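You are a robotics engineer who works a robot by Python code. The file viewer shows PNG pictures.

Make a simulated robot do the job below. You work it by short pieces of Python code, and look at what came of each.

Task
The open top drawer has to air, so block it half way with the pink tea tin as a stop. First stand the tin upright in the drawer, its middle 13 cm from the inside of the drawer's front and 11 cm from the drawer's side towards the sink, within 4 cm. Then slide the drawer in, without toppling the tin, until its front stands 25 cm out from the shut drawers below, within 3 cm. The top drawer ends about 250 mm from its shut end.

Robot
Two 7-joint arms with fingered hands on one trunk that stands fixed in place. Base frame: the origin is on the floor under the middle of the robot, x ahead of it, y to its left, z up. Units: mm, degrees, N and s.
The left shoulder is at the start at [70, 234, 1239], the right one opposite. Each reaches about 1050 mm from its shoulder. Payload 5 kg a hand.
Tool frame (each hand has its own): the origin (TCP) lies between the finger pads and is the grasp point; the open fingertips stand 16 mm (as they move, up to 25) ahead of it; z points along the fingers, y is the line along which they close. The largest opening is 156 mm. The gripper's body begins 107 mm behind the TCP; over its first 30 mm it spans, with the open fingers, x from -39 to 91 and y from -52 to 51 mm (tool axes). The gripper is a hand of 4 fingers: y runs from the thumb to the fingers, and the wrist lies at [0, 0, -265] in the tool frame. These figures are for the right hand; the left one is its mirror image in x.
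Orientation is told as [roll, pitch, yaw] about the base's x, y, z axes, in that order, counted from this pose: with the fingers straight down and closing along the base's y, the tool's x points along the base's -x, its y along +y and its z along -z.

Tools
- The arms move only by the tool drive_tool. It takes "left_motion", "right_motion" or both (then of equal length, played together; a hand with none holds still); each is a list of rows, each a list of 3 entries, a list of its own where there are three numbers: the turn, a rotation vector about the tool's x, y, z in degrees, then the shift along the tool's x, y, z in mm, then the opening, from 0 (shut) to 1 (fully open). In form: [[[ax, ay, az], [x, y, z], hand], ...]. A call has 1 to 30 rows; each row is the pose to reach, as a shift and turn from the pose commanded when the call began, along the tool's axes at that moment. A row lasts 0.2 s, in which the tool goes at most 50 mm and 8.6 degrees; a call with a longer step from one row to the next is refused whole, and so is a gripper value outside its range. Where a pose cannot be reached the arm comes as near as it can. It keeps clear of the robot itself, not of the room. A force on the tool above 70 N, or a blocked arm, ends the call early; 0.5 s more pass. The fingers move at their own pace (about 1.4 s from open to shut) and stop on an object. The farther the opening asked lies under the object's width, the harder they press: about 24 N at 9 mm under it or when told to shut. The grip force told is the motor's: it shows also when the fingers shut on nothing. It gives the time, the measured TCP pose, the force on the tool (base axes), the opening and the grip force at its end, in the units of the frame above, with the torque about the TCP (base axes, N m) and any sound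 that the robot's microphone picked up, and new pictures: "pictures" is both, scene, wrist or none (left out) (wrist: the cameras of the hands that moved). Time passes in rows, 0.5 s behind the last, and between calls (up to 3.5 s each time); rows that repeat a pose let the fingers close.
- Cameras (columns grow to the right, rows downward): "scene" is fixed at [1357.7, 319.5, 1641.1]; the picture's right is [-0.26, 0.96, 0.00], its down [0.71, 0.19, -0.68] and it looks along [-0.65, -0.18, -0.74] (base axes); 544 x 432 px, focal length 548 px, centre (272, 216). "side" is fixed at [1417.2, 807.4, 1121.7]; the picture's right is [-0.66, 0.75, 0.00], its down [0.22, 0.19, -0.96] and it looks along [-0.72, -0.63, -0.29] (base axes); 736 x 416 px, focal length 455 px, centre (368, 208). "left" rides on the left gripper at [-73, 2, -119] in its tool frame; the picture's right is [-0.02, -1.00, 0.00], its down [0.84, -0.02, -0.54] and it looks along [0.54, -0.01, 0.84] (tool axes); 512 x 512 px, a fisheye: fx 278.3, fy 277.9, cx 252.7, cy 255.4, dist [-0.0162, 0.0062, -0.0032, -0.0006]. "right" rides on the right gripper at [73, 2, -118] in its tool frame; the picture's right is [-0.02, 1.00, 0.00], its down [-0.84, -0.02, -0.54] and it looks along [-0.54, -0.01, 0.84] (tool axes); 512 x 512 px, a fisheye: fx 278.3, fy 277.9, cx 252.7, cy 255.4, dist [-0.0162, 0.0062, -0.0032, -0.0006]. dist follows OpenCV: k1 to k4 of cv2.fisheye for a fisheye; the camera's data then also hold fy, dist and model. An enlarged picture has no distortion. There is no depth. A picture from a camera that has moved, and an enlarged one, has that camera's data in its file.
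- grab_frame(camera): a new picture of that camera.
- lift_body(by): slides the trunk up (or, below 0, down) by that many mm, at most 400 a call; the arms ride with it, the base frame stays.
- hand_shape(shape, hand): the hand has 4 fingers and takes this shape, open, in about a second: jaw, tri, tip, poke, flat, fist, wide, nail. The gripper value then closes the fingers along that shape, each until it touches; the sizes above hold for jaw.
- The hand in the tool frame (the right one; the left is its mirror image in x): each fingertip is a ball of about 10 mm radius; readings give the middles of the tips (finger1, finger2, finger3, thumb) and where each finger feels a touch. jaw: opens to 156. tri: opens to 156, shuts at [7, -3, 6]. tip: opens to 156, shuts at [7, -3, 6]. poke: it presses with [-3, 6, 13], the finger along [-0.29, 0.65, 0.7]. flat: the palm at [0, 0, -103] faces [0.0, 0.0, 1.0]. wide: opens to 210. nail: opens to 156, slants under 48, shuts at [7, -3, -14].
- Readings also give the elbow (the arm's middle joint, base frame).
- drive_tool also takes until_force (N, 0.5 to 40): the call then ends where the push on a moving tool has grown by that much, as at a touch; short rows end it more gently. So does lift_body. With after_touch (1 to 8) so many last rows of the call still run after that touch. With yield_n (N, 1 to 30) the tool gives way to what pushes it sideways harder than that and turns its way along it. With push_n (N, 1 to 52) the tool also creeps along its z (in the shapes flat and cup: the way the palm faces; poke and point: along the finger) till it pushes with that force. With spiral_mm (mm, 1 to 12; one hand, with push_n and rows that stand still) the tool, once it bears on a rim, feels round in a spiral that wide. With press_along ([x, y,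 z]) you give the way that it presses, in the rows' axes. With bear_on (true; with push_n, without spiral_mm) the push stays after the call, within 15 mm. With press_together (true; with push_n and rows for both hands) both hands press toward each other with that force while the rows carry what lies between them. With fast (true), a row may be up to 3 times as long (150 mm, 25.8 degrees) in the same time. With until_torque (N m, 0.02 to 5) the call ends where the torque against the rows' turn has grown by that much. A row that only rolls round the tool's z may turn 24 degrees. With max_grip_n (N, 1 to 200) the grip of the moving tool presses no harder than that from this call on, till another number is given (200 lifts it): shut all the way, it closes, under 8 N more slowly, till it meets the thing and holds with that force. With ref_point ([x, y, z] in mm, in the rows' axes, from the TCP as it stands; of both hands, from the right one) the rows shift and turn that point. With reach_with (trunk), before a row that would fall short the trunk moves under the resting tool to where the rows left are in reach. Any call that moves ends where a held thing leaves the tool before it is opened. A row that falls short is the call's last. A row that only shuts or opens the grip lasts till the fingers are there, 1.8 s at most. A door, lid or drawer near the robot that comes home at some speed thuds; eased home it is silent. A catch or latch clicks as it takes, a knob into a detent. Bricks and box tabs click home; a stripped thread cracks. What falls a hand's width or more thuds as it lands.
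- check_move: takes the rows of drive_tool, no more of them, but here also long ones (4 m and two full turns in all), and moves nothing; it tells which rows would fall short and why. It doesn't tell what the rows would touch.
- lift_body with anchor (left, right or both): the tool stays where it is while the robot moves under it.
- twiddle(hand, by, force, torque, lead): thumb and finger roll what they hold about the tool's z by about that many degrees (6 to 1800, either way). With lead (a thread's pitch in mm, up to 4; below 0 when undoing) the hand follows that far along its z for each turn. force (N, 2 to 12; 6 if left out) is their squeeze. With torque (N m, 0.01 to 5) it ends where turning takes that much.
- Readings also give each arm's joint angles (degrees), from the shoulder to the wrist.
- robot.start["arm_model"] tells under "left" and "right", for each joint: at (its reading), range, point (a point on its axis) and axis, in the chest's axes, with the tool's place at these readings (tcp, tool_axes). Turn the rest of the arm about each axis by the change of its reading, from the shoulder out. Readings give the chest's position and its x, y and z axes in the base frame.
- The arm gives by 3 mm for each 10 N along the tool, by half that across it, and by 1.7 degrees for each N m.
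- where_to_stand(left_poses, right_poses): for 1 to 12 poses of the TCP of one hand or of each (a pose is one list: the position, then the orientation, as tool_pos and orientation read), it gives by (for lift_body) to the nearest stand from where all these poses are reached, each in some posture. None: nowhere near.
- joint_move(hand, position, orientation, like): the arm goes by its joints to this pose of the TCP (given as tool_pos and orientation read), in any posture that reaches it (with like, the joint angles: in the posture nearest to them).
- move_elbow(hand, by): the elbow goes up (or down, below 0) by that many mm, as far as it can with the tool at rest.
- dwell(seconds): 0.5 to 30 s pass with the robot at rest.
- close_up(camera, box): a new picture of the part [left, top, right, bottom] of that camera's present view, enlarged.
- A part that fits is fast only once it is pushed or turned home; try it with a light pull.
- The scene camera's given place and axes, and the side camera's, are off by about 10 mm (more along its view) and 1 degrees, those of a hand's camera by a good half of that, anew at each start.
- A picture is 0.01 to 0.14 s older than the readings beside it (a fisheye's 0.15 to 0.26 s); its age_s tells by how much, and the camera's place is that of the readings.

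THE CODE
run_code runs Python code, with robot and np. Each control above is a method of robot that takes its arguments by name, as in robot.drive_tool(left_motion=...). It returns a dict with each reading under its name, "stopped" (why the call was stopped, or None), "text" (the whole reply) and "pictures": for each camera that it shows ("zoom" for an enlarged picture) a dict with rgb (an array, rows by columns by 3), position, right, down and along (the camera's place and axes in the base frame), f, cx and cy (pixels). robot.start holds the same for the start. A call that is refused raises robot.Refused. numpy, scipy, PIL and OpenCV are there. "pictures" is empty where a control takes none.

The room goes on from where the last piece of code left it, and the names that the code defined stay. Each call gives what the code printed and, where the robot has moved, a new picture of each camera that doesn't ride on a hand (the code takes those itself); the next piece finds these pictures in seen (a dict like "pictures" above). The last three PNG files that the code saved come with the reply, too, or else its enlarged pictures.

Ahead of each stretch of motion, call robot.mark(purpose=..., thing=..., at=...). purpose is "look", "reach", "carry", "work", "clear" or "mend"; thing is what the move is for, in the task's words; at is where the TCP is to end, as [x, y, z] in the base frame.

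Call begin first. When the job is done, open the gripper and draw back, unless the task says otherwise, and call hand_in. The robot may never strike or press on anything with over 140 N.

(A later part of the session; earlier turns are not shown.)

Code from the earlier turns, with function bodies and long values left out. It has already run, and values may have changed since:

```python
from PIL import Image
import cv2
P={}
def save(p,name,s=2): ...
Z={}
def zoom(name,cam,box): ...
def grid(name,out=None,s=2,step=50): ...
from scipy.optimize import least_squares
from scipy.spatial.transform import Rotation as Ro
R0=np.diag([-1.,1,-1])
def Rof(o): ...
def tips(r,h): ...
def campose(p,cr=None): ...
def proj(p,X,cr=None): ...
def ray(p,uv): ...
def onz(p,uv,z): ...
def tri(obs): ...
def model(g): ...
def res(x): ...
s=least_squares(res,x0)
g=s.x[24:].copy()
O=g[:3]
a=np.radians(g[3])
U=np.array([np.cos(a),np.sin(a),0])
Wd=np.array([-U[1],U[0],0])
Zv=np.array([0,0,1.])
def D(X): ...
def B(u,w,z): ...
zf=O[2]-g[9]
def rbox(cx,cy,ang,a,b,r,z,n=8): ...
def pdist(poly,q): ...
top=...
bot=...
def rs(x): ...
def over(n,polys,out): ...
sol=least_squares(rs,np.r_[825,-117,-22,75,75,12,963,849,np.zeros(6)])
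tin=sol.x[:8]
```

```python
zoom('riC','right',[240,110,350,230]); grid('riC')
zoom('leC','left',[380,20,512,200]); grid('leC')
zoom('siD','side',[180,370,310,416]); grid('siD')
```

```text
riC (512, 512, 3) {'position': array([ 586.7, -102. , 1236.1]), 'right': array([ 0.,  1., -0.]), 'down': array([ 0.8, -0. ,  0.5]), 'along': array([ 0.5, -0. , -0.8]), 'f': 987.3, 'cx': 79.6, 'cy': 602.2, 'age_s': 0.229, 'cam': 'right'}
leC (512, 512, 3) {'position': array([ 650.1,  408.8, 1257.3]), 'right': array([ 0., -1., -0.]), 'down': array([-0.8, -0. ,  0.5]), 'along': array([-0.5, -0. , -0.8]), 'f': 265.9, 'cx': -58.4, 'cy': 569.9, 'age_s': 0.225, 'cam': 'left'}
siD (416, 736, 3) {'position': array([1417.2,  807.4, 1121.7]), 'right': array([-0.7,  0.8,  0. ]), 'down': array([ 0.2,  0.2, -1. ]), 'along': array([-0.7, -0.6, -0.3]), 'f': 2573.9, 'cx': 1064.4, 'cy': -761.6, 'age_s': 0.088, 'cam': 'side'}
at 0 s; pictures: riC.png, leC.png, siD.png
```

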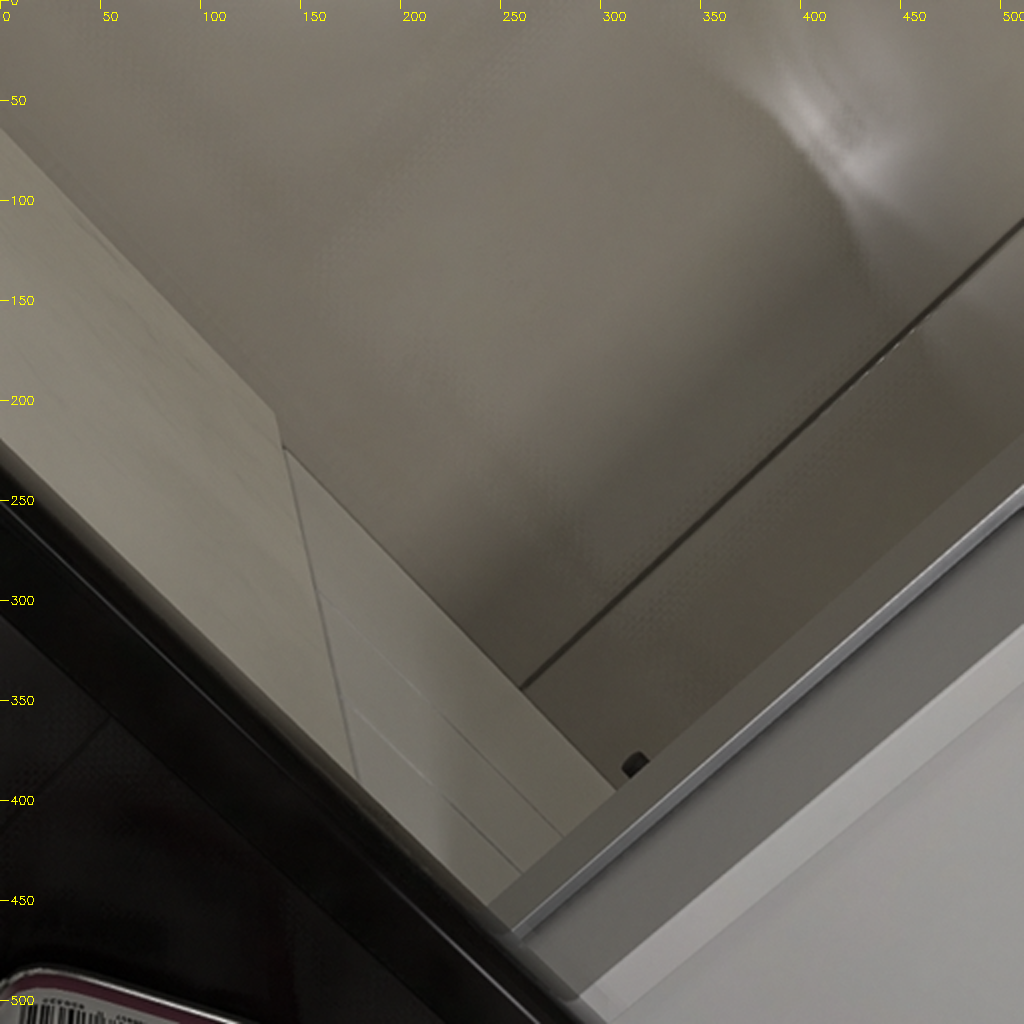

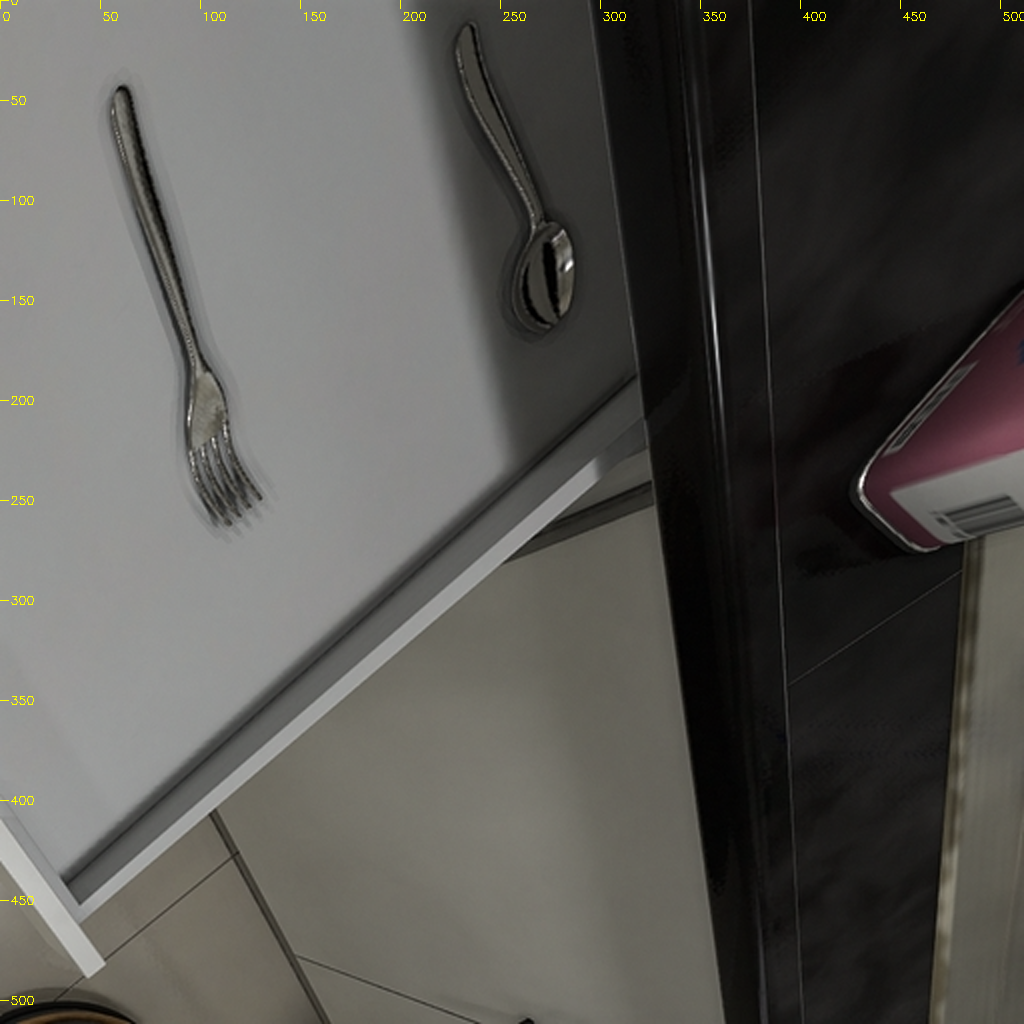

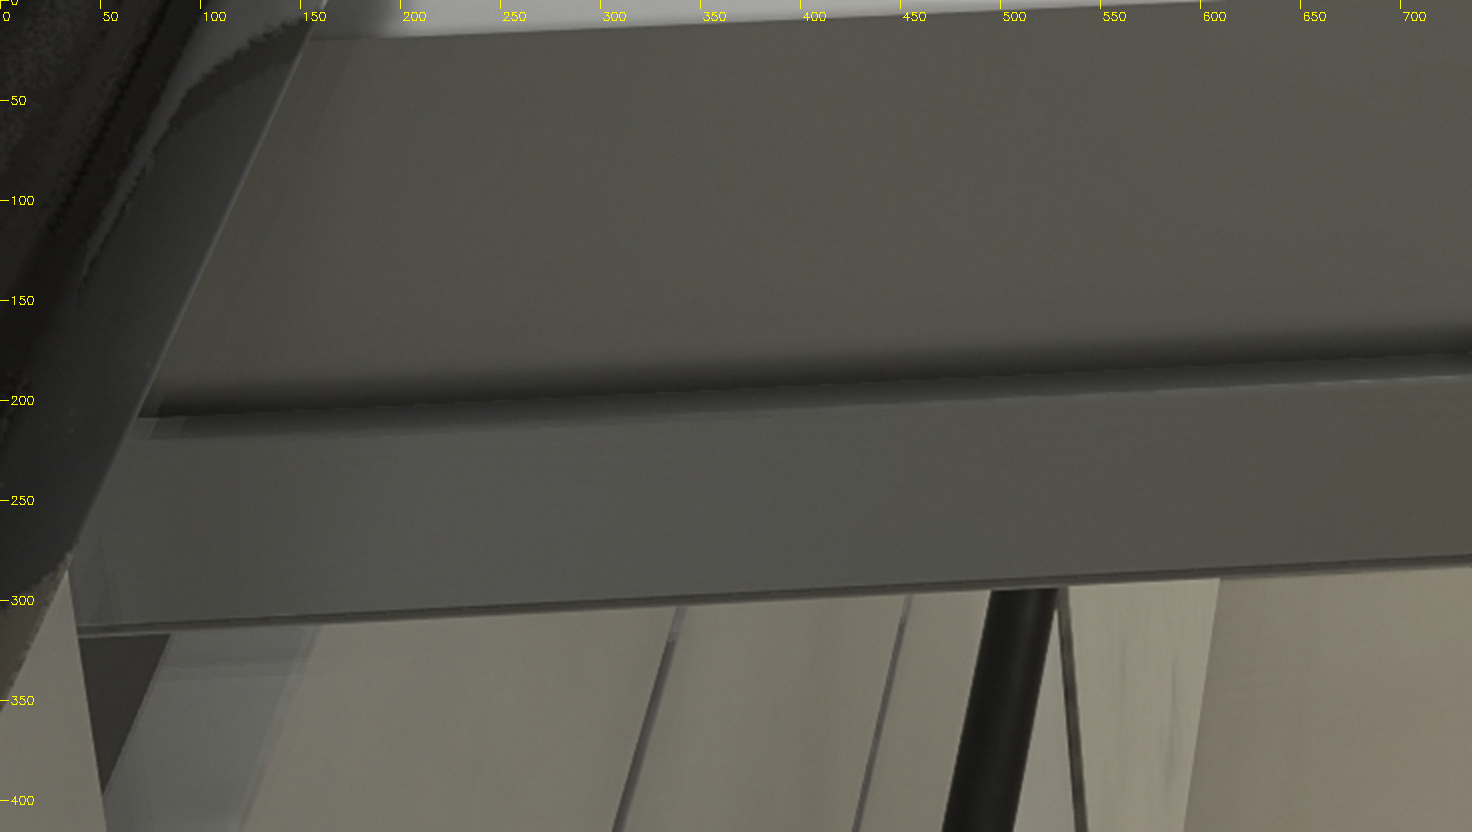

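```python
def onplane(p,uv,n,X0):
    C,d=ray(p,uv); return C+d*((X0-C)@n)/(d@n)
for uv in [(85,317),(53,395),(160,313),(121,415)]: print('2nd top',D(onz(Z['siD'],uv,682)))
for n,uv in [('riC',(142,224)),('riC',(179,388)),('siD',(531,295)),('siD',(540,415))]: print('seam',n,D(onplane(Z[n],uv,U,B(-44.5,0,0))))
for uv in [(35,290),(52,410)]: print('neighbour edge',D(onplane(Z['siD'],uv,U,B(463+46,0,0))))
# handle
for z in (740,750,760,770,780):
    print(z,[D(onz(Z['leH'],uv,z)) for uv in [(157,209),(349,446),(213,186),(367,388)]])
print(D(tri([(Z['leH'],(349,446)),(Z['riA'],(359,384))])[0]))
print('fork tines',[D(onz(Z['leC'],uv,zf+6)) for uv in [(107,262),(131,250),(94,215)]])
print(B(110,-130,zf))
```

```text
2nd top [ 442.4 -389.8  682. ]
2nd top [ 468.6 -389.5  682. ]
2nd top [ 442.4 -371.9  682. ]
2nd top [ 476.2 -371.9  682. ]
seam riC [ -44.5 -372.8  151.3]
seam riC [ -44.5 -372.1  628.5]
seam siD [ -44.5 -371.7  284.4]
seam siD [ -44.5 -372.   215.6]
neighbour edge [ 509.  -373.7  743.7]
neighbour edge [ 509.  -373.9  712.8]
740 [array([335.6,  71.8, 740. ]), array([130.1,  69.9, 740. ]), array([315.5,  33.4, 740. ]), array([151.1,  31.2, 740. ])]
750 [array([332.2,  71.7, 750. ]), array([130.7,  69.9, 750. ]), array([312.5,  34.1, 750. ]), array([151.3,  31.9, 750. ])]
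760 [array([328.8,  71.6, 760. ]), array([131.3,  69.8, 760. ]), array([309.5,  34.7, 760. ]), array([151.4,  32.6, 760. ])]
770 [array([325.4,  71.6, 770. ]), array([131.8,  69.8, 770. ]), array([306.4,  35.4, 770. ]), array([151.6,  33.3, 770. ])]
780 [array([322. ,  71.5, 780. ]), array([132.4,  69.8, 780. ]), array([303.4,  36.1, 780. ]), array([151.8,  34. , 780. ])]
[130.7  70.1 751.8]
fork tines [array([ 124.4, -206.4,  724.6]), array([ 112.9, -234.7,  724.6]), array([ 175.4, -212.6,  724.6])]
[760.6 235.1 718.6]
at 0 s; pictures: none, as the robot has not moved
```

```python
from scipy.interpolate import CubicSpline, PchipInterpolator
from scipy.spatial.transform import Slerp
last=robot.start
def pose(h,r=None):
    r=r or last; return np.array(r[h+'_tool_pos'],float),Rof(r[h+'_orientation'])
def row(p0,Rr,p,R,op):
    return [list(map(float,np.degrees(Ro.from_matrix(Rr.T@R).as_rotvec()))),list(map(float,Rr.T@(p-p0))),float(op)]
def ori(R): return Ro.from_matrix(R@R0.T).as_euler('xyz',degrees=True)
G=np.array([825,-118,920.]);RG=Rof([0,-30,-20])
PL=B(110,-126,zf+70);RP=Rof([0,-30,44.9])
p0,Rr=pose('right')
rows=[row(p0,Rr,G-110*RG[:,2],RG,.8),row(p0,Rr,G,RG,.8),row(p0,Rr,G+[0,0,50],RG,.4),row(p0,Rr,PL+[0,0,160],RP,.4),row(p0,Rr,PL,RP,.4),row(p0,Rr,PL-130*RP[:,2],RP,.8)]
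print(robot.check_move(right_motion=rows)['text'])
def Rhandle(t): # t: degrees below horizontal
    z=-Wd*np.cos(np.radians(t))-Zv*np.sin(np.radians(t)); x=-U; return np.c_[x,np.cross(z,x),z]
H=B(231,70,752)
p0,Rr=pose('left')
for t in (20,30,40):
    RH=Rhandle(t)
    rows=[row(p0,Rr,H-90*RH[:,2],RH,.4),row(p0,Rr,H,RH,.4),row(p0,Rr,H-152*Wd,RH,0),row(p0,Rr,H-152*Wd-100*RH[:,2],RH,.4)]
    print(t,ori(RH),robot.check_move(left_motion=rows)['text'])
print(PL,H)
```

```text
every row is in reach
right fingertips at the last pose, as now bent (base frame): [[638.0, 242.0, 885.0], [665.0, 269.0, 907.0], [788.0, 146.0, 907.0], [761.0, 119.0, 885.0]]
20 [-70.    0.   44.9] every row is in reach
left fingertips at the last pose, as now bent (base frame): [[744.0, 452.0, 702.0], [713.0, 421.0, 702.0], [755.0, 379.0, 867.0], [787.0, 410.0, 867.0]]
30 [-60.    0.   44.9] every row is in reach
left fingertips at the last pose, as now bent (base frame): [[739.0, 457.0, 723.0], [708.0, 426.0, 723.0], [770.0, 364.0, 876.0], [801.0, 395.0, 876.0]]
40 [-50.    0.   44.9] every row is in reach
left fingertips at the last pose, as now bent (base frame): [[737.0, 459.0, 745.0], [706.0, 428.0, 745.0], [786.0, 348.0, 880.0], [817.0, 379.0, 880.0]]
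[757.8 238.  788.6] [705.  462.2 752. ]
at 0 s; pictures: scene, side
```

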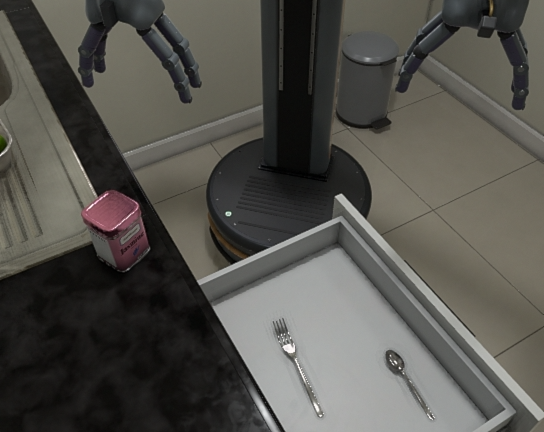

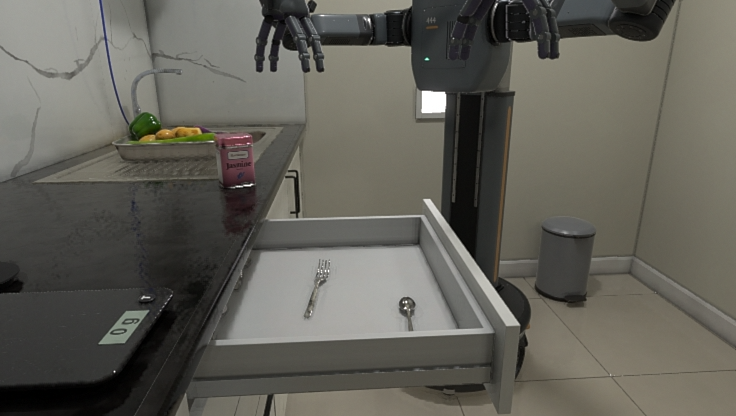

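```python
from math import comb
def bez(C,n=400):
    C=np.array(C,float);t=np.linspace(0,1,n)[:,None];k=len(C)-1
    return sum(comb(k,i)*t**i*(1-t)**(k-i)*C[i] for i in range(k+1))
def ease(t,a=0.25,b=0.3):
    tt=np.linspace(0,1,1001);v=np.minimum(1,np.minimum((tt+.02)/a,(1.02-tt)/b));c=np.r_[0,np.cumsum((v[1:]+v[:-1])/2)];return np.interp(t,tt,c/c[-1])
def path(h,ctrl,R1,n,op0,op1,rot=(0,1),opr=(0,1),a=.25,b=.3,start=None):
    p0,Rr=start or pose(h); c=bez([p0]+list(ctrl)); L=np.r_[0,np.cumsum(np.linalg.norm(np.diff(c,axis=0),axis=1))]
    sl=Slerp([0,1],Ro.from_matrix([Rr,R1]));rows=[];pts=[]
    for i in range(1,n+1):
        t=i/n;e=ease(t,a,b);p=np.array([np.interp(e*L[-1],L,c[:,k]) for k in range(3)])
        R=sl(float(np.clip(ease(np.clip((t-rot[0])/(rot[1]-rot[0]),0,1),.25,.25),0,1))).as_matrix()
        op=op0+(op1-op0)*np.clip((t-opr[0])/(opr[1]-opr[0]),0,1)
        rows.append(row(p0,Rr,p,R,op));pts.append((p,R))
    ps=[(p0,Rr)]+pts
    print('len',round(L[-1]),'max step',round(max(np.linalg.norm(x[0]-y[0]) for x,y in zip(ps,ps[1:])),1),'max turn',round(max(np.degrees(Ro.from_matrix(x[1].T@y[1]).magnitude()) for x,y in zip(ps,ps[1:])),1))
    return rows,pts
rows,pts=path('right',[G-150*RG[:,2],G],RG,12,1,.8,rot=(0,.65),opr=(0,.6))
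for p,R in pts: print(p,ori(R))
print(robot.check_move(right_motion=rows)['text'])
robot.mark(purpose='reach',thing='pink tea tin',at=list(map(float,G)))
last=robot.drive_tool(right_motion=rows,pictures='wrist');print(last['text'])
save(last['pictures']['right'],'r.png')
zoom('a','side',[170,70,330,200]);grid('a')
```

```text
len 260 max step 28.4 max turn 5.8
[ 666.7 -103.2 1113.5] [-0.3 -1.6 -1.1]
[ 679.6 -102.  1103.4] [-0.8 -5.7 -3.7]
[ 699.1 -100.7 1086.7] [ -1.2 -10.6  -6.8]
[ 719.5 -100.3 1066.9] [ -1.4 -15.5 -10. ]
[ 738.7 -100.9 1046.1] [ -1.2 -20.4 -13.2]
[ 756.9 -102.4 1024.4] [ -0.8 -25.3 -16.5]
[ 774.  -104.8 1001.8] [ -0.2 -28.9 -19.2]
[ 790.  -107.9  978.6] [  0. -30. -20.]
[ 804.8 -111.5  955.2] [  0. -30. -20.]
[ 815.6 -114.8  936.8] [  0. -30. -20.]
[ 822.2 -117.   925. ] [  0. -30. -20.]
[ 825. -118.  920.] [  0. -30. -20.]
every row is in reach
right fingertips at the last pose, as now bent (base frame): [[839.0, -31.0, 904.0], [875.0, -44.0, 926.0], [815.0, -207.0, 926.0], [780.0, -194.0, 904.0]]
t: 2.8
left_tool_pos: [577.2, 407.7, 1139.7]
left_orientation: [0.1, 0.0, 0.0]
left_force: [-0.8, -1.0, 0.4]
left_ft_torque: [0.04, -0.02, -0.01]
left_finger_gap: 156.0
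left_gripper_force: 0.1
left_shape: jaw
left_fingertips: [[-21.9, 89.3, 5.5], [21.6, 87.7, 6.5], [22.3, -87.5, 5.6], [-22.0, -88.7, 5.8]]
left_joint angles: [78.5, 69.1, -53.6, 88.6, -95.2, 115.5, -72.9]
left_elbow: [225.1, 550.2, 1225.6]
right_tool_pos: [824.3, -118.5, 920.4]
right_orientation: [-0.3, -29.7, -20.0]
right_force: [-1.0, -0.5, 0.0]
right_ft_torque: [0.01, 0.0, 0.0]
right_finger_gap: 120.2
right_gripper_force: 0.1
right_shape: jaw
right_fingertips: [[21.2, 72.0, 6.1], [-22.6, 71.8, 6.0], [-22.1, -72.4, 5.6], [22.1, -71.9, 6.4]]
right_joint angles: [78.8, 27.0, -79.6, 67.5, -127.4, 76.5, 152.5]
right_elbow: [392.9, -362.8, 1176.6]
right joints allow a turn about the tool's z of: [20.0, -330.0]
trunk travel left (down, up): [-625.0, 315.0]
chest position: [0.3, 0.1, 1236.9]
chest axes: [[1.0, 0.0, -0.0002], [0.0, 1.0, -0.0001], [0.0002, 0.0001, 1.0]]
a (416, 736, 3) {'position': array([1417.2,  807.4, 1121.7]), 'right': array([-0.7,  0.8,  0. ]), 'down': array([ 0.2,  0.2, -1. ]), 'along': array([-0.7, -0.6, -0.3]), 'f': 1454.8, 'cx': 745.6, 'cy': 441.6, 'age_s': 0.101, 'cam': 'side'}
at 3 s; pictures: scene, side, r.png, a.png
```

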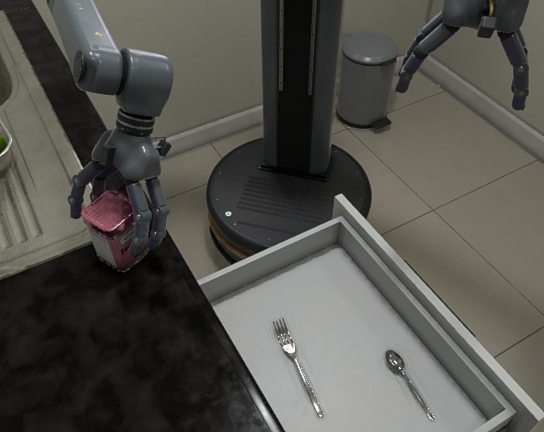

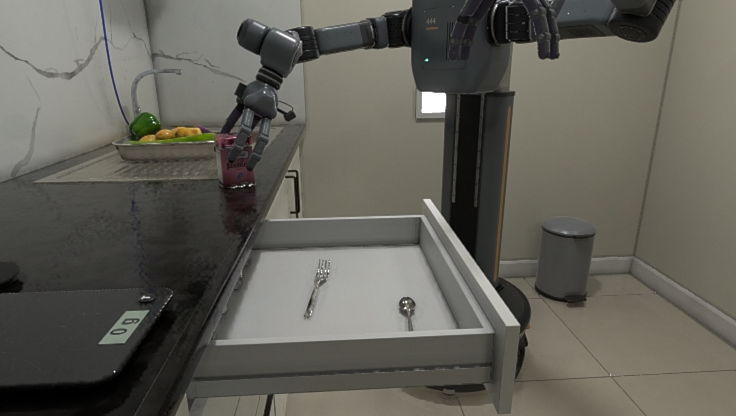

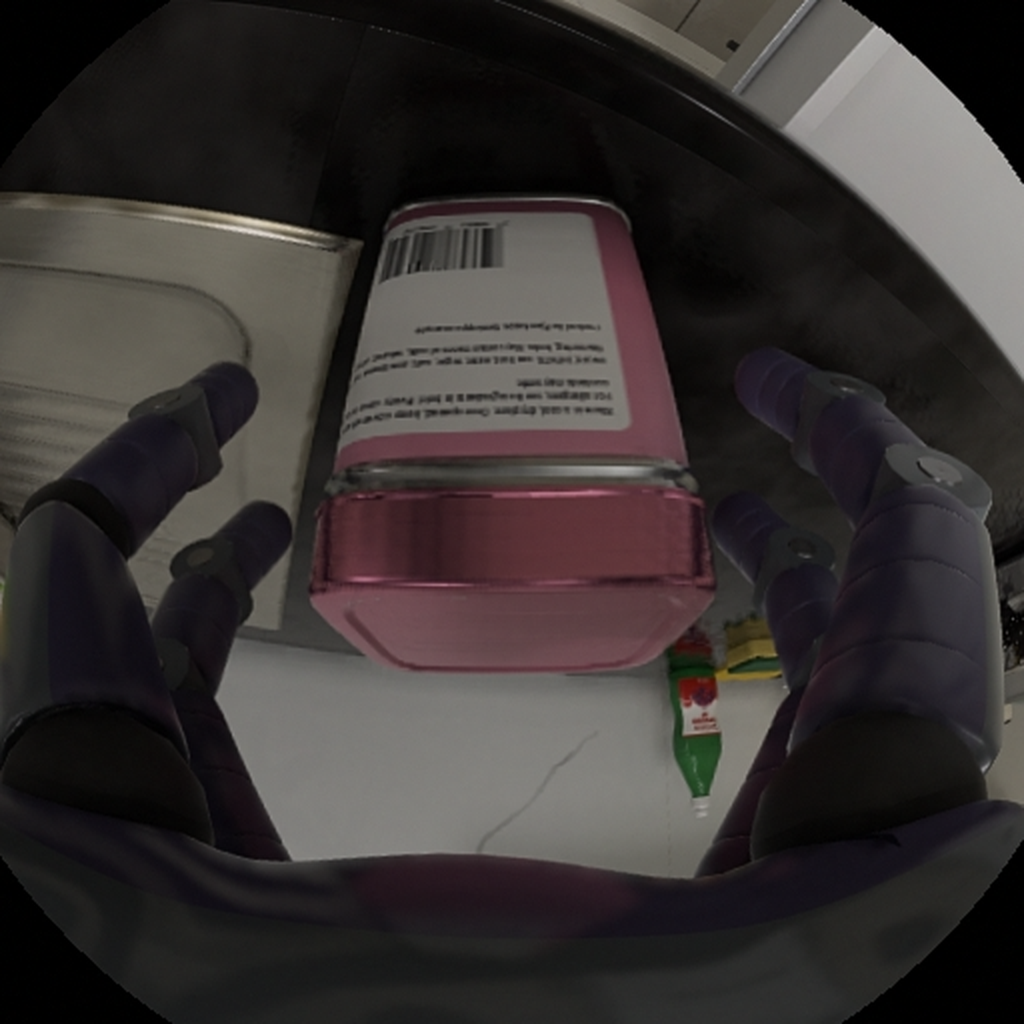

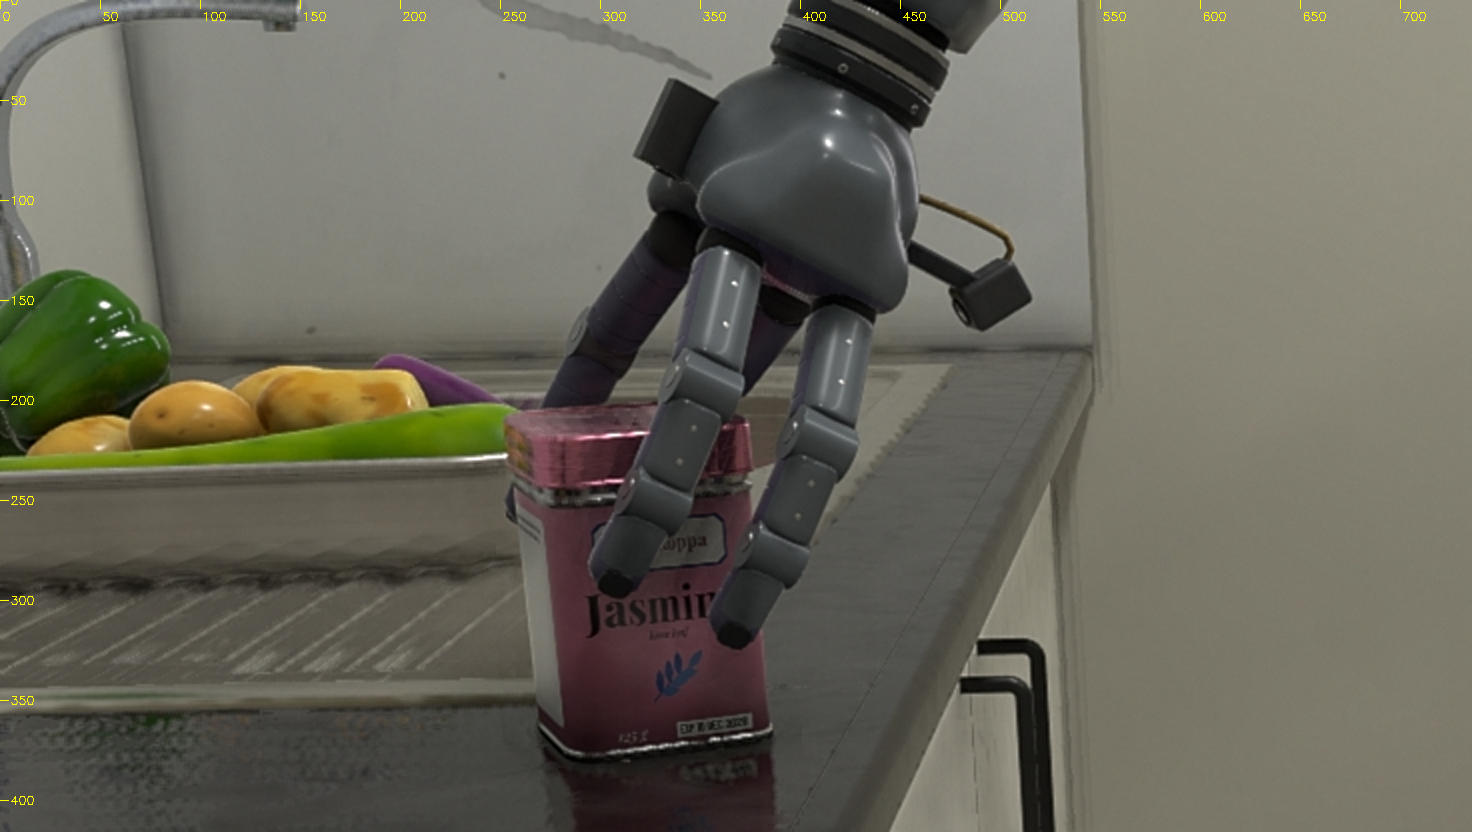

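```python
robot.mark(purpose='reach',thing='pink tea tin',at=list(map(float,G)))
last=robot.drive_tool(right_motion=[[[0,0,0],[0,0,0],0.3]],max_grip_n=15,pictures='wrist');print(last['text'])
save(last['pictures']['right'],'r.png')
zoom('a','side',[170,70,330,200]);grid('a')
```

```text
t: 4.7
left_tool_pos: [577.2, 407.7, 1139.7]
left_orientation: [0.1, 0.0, 0.0]
left_force: [0.5, -0.2, -1.2]
left_mean force: [0.11, -0.2, -0.15]
left_ft_torque: [-0.01, 0.0, -0.01]
left_finger_gap: 156.0
left_gripper_force: 0.0
left_shape: jaw
left_fingertips: [[-21.9, 89.3, 5.5], [21.6, 87.7, 6.5], [22.3, -87.5, 5.6], [-22.0, -88.7, 5.8]]
left_joint angles: [78.5, 69.1, -53.6, 88.6, -95.2, 115.5, -72.9]
left_elbow: [225.1, 550.2, 1225.6]
right_tool_pos: [824.3, -118.0, 920.7]
right_orientation: [-0.2, -29.8, -20.2]
right_force: [0.7, 1.0, -0.8]
right_mean force: [0.04, 0.18, 0.1]
right_ft_torque: [0.01, 0.01, -0.05]
right_finger_gap: 66.5
right_gripper_force: 15.2
right_shape: jaw
right_fingertips: [[22.1, 42.5, 5.4], [-22.2, 41.9, 5.9], [-22.9, -42.6, 6.0], [22.4, -42.5, 6.0]]
right_touch: [[21.0, 36.9, 6.0], [-21.1, 36.1, 5.4], [-22.0, -35.8, 4.4], [20.5, -37.1, 6.9]]
right_joint angles: [78.9, 27.0, -79.6, 67.5, -127.4, 76.5, 152.5]
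right_elbow: [392.9, -362.8, 1176.6]
right joints allow a turn about the tool's z of: [20.0, -330.0]
trunk travel left (down, up): [-625.0, 315.0]
chest position: [0.3, 0.1, 1236.9]
chest axes: [[1.0, 0.0001, -0.0002], [-0.0001, 1.0, -0.0001], [0.0002, 0.0001, 1.0]]
a (416, 736, 3) {'position': array([1417.2,  807.4, 1121.7]), 'right': array([-0.7,  0.8,  0. ]), 'down': array([ 0.2,  0.2, -1. ]), 'along': array([-0.7, -0.6, -0.3]), 'f': 1454.8, 'cx': 745.6, 'cy': 441.6, 'age_s': 0.109, 'cam': 'side'}
at 5 s; pictures: scene, side, r.png, a.png
```

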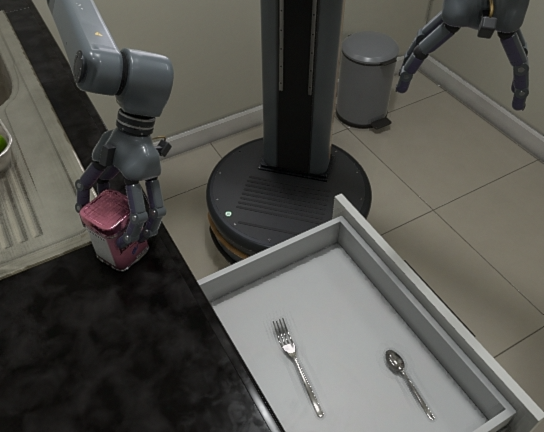

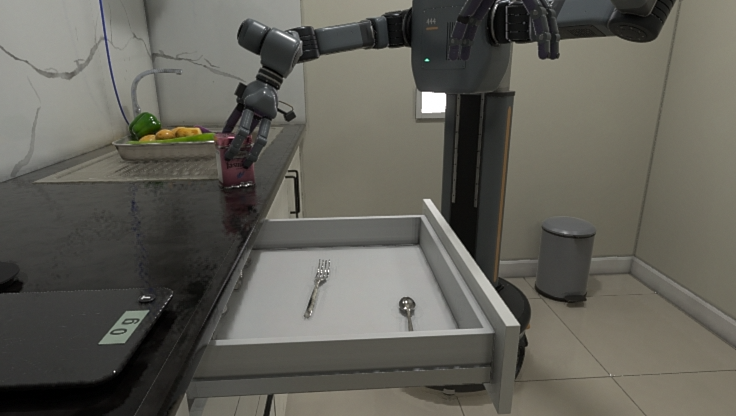

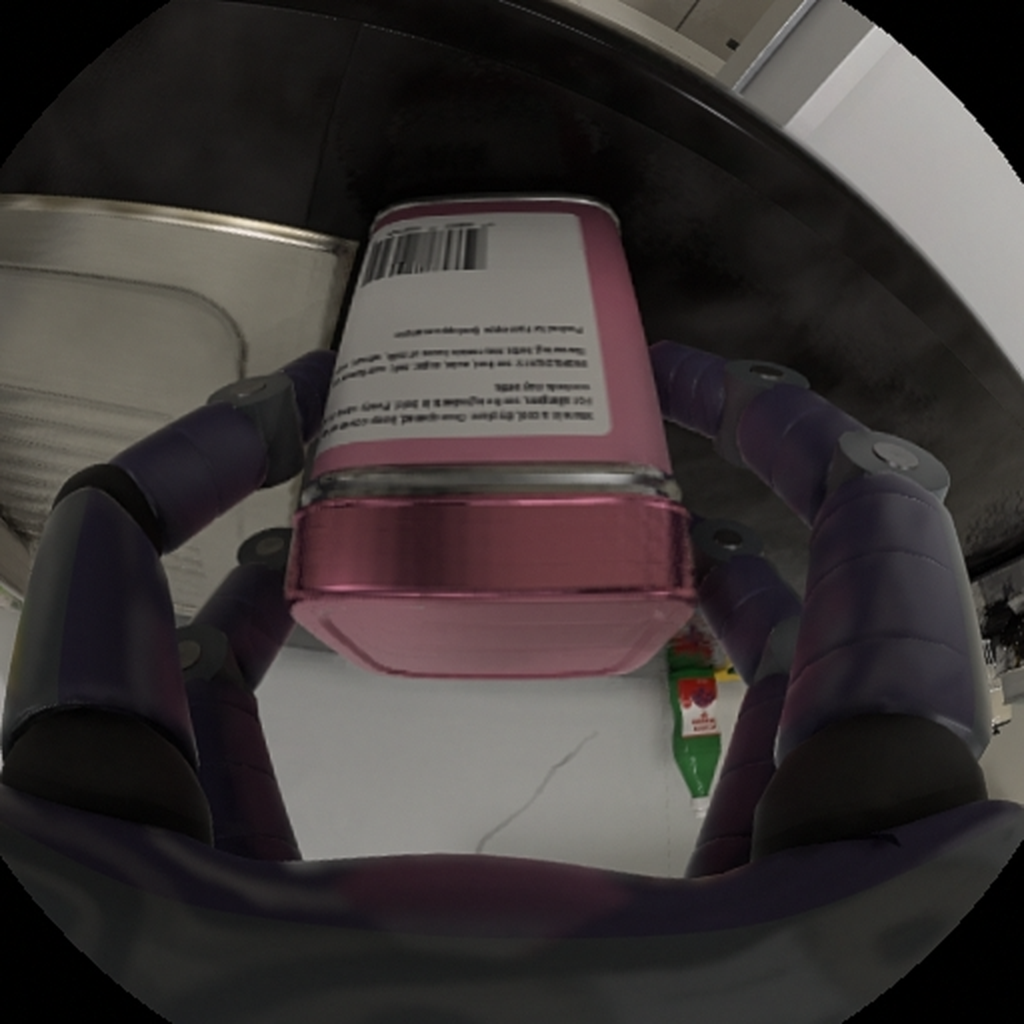

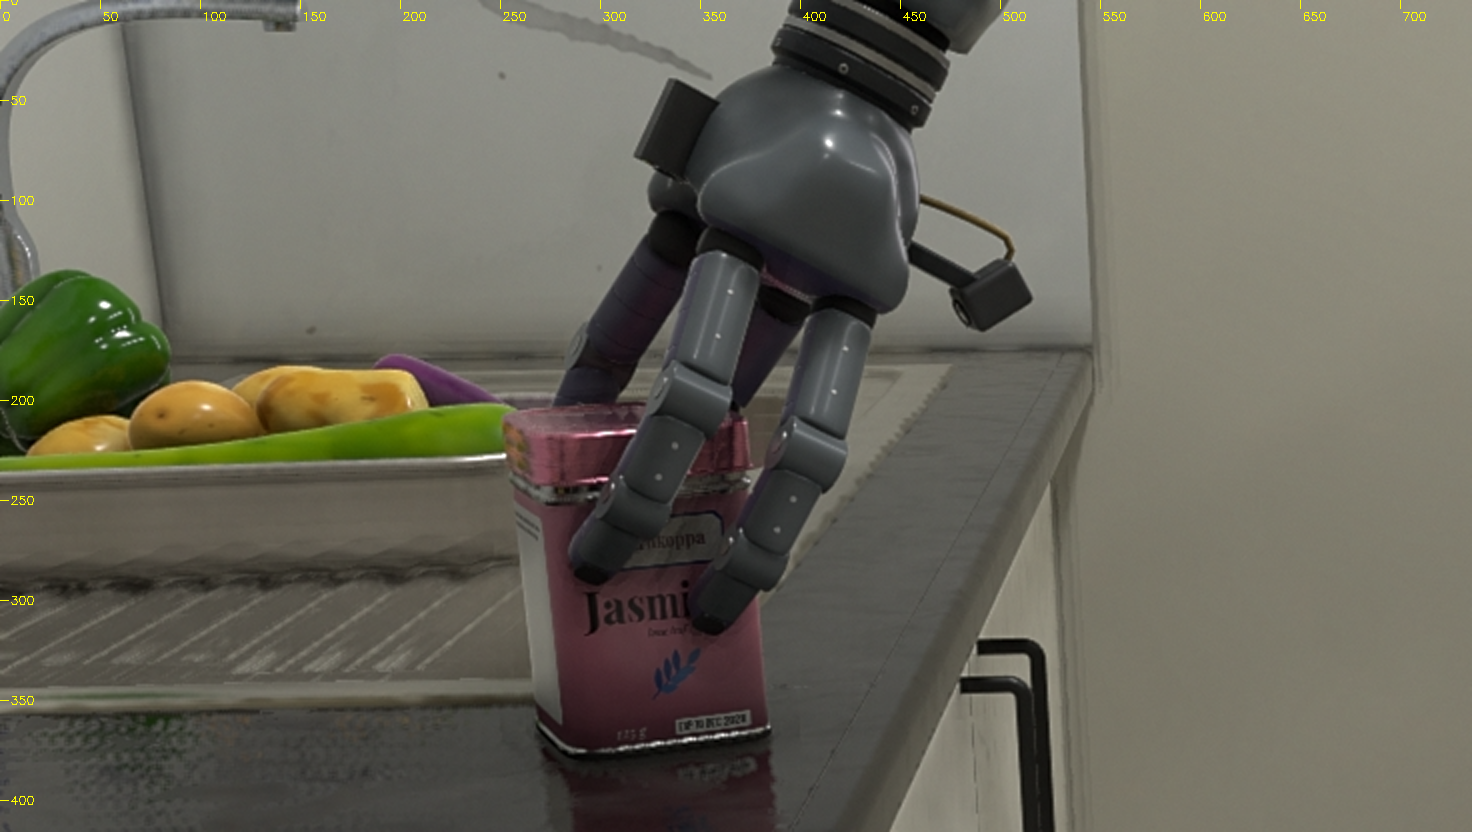

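```python
rows,pts=path('right',[G+[0,0,130],PL+[0,0,290],PL+[0,0,14]],RP,20,.3,.3,rot=(.1,.8),a=.2,b=.3)
for p,R in pts: print(D(p)-[0,0,70],ori(R))
c=robot.check_move(right_motion=rows);print(c['text'])
```

```text
len 534 max step 33.8 max turn 5.9
[ -94.1 -424.6  858.3] [ -0.2 -29.8 -20.2]
[ -91.9 -421.6  873.9] [ -0.2 -29.8 -20.2]
[ -85.  -411.6  895.1] [ -0.2 -29.8 -18.9]
[ -71.3 -391.7  916.5] [ -0.2 -29.8 -15.9]
[ -54.2 -366.8  931.7] [ -0.2 -29.8 -11.2]
[ -35.9 -339.9  941. ] [ -0.1 -29.8  -5.4]
[ -16.9 -312.2  945.2] [ -0.1 -29.8   0.5]
[   2.1 -284.3  944.7] [ -0.1 -29.9   6.4]
[  21.  -256.6  939.7] [ -0.1 -29.9  12.3]
[  39.3 -229.8  929.9] [ -0.  -29.9  18.2]
[  56.5 -204.6  915.3] [ -0.  -29.9  24.1]
[  72.  -181.8  895.8] [ -0.  -29.9  30. ]
[  85.3 -162.3  871.5] [ -0.  -30.   35.9]
[  95.8 -146.9  843.3] [ -0.  -30.   40.6]
[ 103.1 -136.1  813.2] [ -0.  -30.   43.6]
[ 107.1 -130.2  786.4] [ -0.  -30.   44.9]
[ 109.  -127.4  764.7] [ -0.  -30.   44.9]
[ 109.8 -126.3  748.4] [ -0.  -30.   44.9]
[ 110.  -126.   737.7] [ -0.  -30.   44.9]
[ 110.  -126.   732.6] [ -0.  -30.   44.9]
every row is in reach
right fingertips at the last pose, as now bent (base frame): [[715.0, 257.0, 786.0], [742.0, 283.0, 808.0], [802.0, 224.0, 808.0], [776.0, 196.0, 786.0]]
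at 5 s; pictures: scene, side
```

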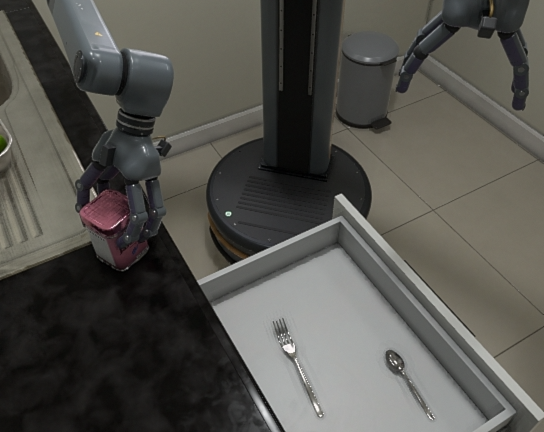

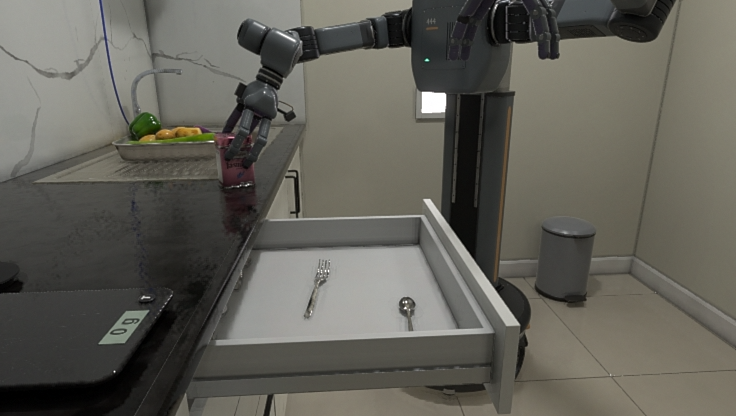

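```python
robot.mark(purpose='carry',thing='pink tea tin',at=list(map(float,PL)))
last=robot.drive_tool(right_motion=rows,pictures='wrist');print(last['text'])
save(last['pictures']['right'],'r.png')
zoom('a','side',[280,170,460,320]);grid('a')
zoom('b','scene',[220,190,400,350]);grid('b')
print(D(last['right_tool_pos']))
```

```text
t: 9.8
left_tool_pos: [577.4, 407.8, 1139.5]
left_orientation: [0.1, 0.0, 0.0]
left_force: [-0.4, -0.6, -0.4]
left_ft_torque: [0.02, 0.02, 0.01]
left_finger_gap: 156.0
left_gripper_force: 0.1
left_shape: jaw
left_fingertips: [[-21.9, 89.3, 5.5], [21.6, 87.7, 6.5], [22.3, -87.5, 5.6], [-22.0, -88.7, 5.8]]
left_joint angles: [77.9, 69.4, -53.7, 89.0, -95.1, 114.8, -72.9]
left_elbow: [220.3, 552.0, 1228.7]
right_tool_pos: [758.3, 238.7, 802.6]
right_orientation: [-0.3, -30.0, 45.0]
right_force: [0.1, -0.7, -1.8]
right_ft_torque: [-0.04, 0.02, -0.02]
right_finger_gap: 66.5
right_gripper_force: 14.9
right_shape: jaw
right_fingertips: [[22.1, 42.5, 5.4], [-22.2, 41.9, 5.9], [-22.9, -42.6, 6.0], [22.4, -42.5, 6.0]]
right_touch: [[20.7, 37.1, 6.1], [-20.9, 36.2, 5.7], [-20.8, -36.0, 5.1], [21.1, -37.0, 6.5]]
right_joint angles: [67.1, -4.6, -78.5, 40.1, -114.7, 50.7, 89.3]
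right_elbow: [394.1, -174.0, 1112.9]
right joints allow a turn about the tool's z of: [80.0, -260.0]
trunk travel left (down, up): [-625.0, 315.0]
chest position: [1.8, -0.2, 1241.8]
chest axes: [[1.0, 0.0, -0.0004], [0.0, 1.0, -0.0002], [0.0004, 0.0002, 1.0]]
a (416, 736, 3) {'position': array([1417.2,  807.4, 1121.7]), 'right': array([-0.7,  0.8,  0. ]), 'down': array([ 0.2,  0.2, -1. ]), 'along': array([-0.7, -0.6, -0.3]), 'f': 1260.8, 'cx': 362.5, 'cy': 105.4, 'age_s': 0.116, 'cam': 'side'}
b (432, 544, 3) {'position': array([1357.7,  319.5, 1641.1]), 'right': array([-0.3,  1. ,  0. ]), 'down': array([ 0.7,  0.2, -0.7]), 'along': array([-0.7, -0.2, -0.7]), 'f': 1480.0, 'cx': 169.4, 'cy': 70.2, 'age_s': 0.092, 'cam': 'scene'}
[ 110.9 -125.8  802.6]
at 10 s; pictures: scene, side, r.png, a.png, b.png
```

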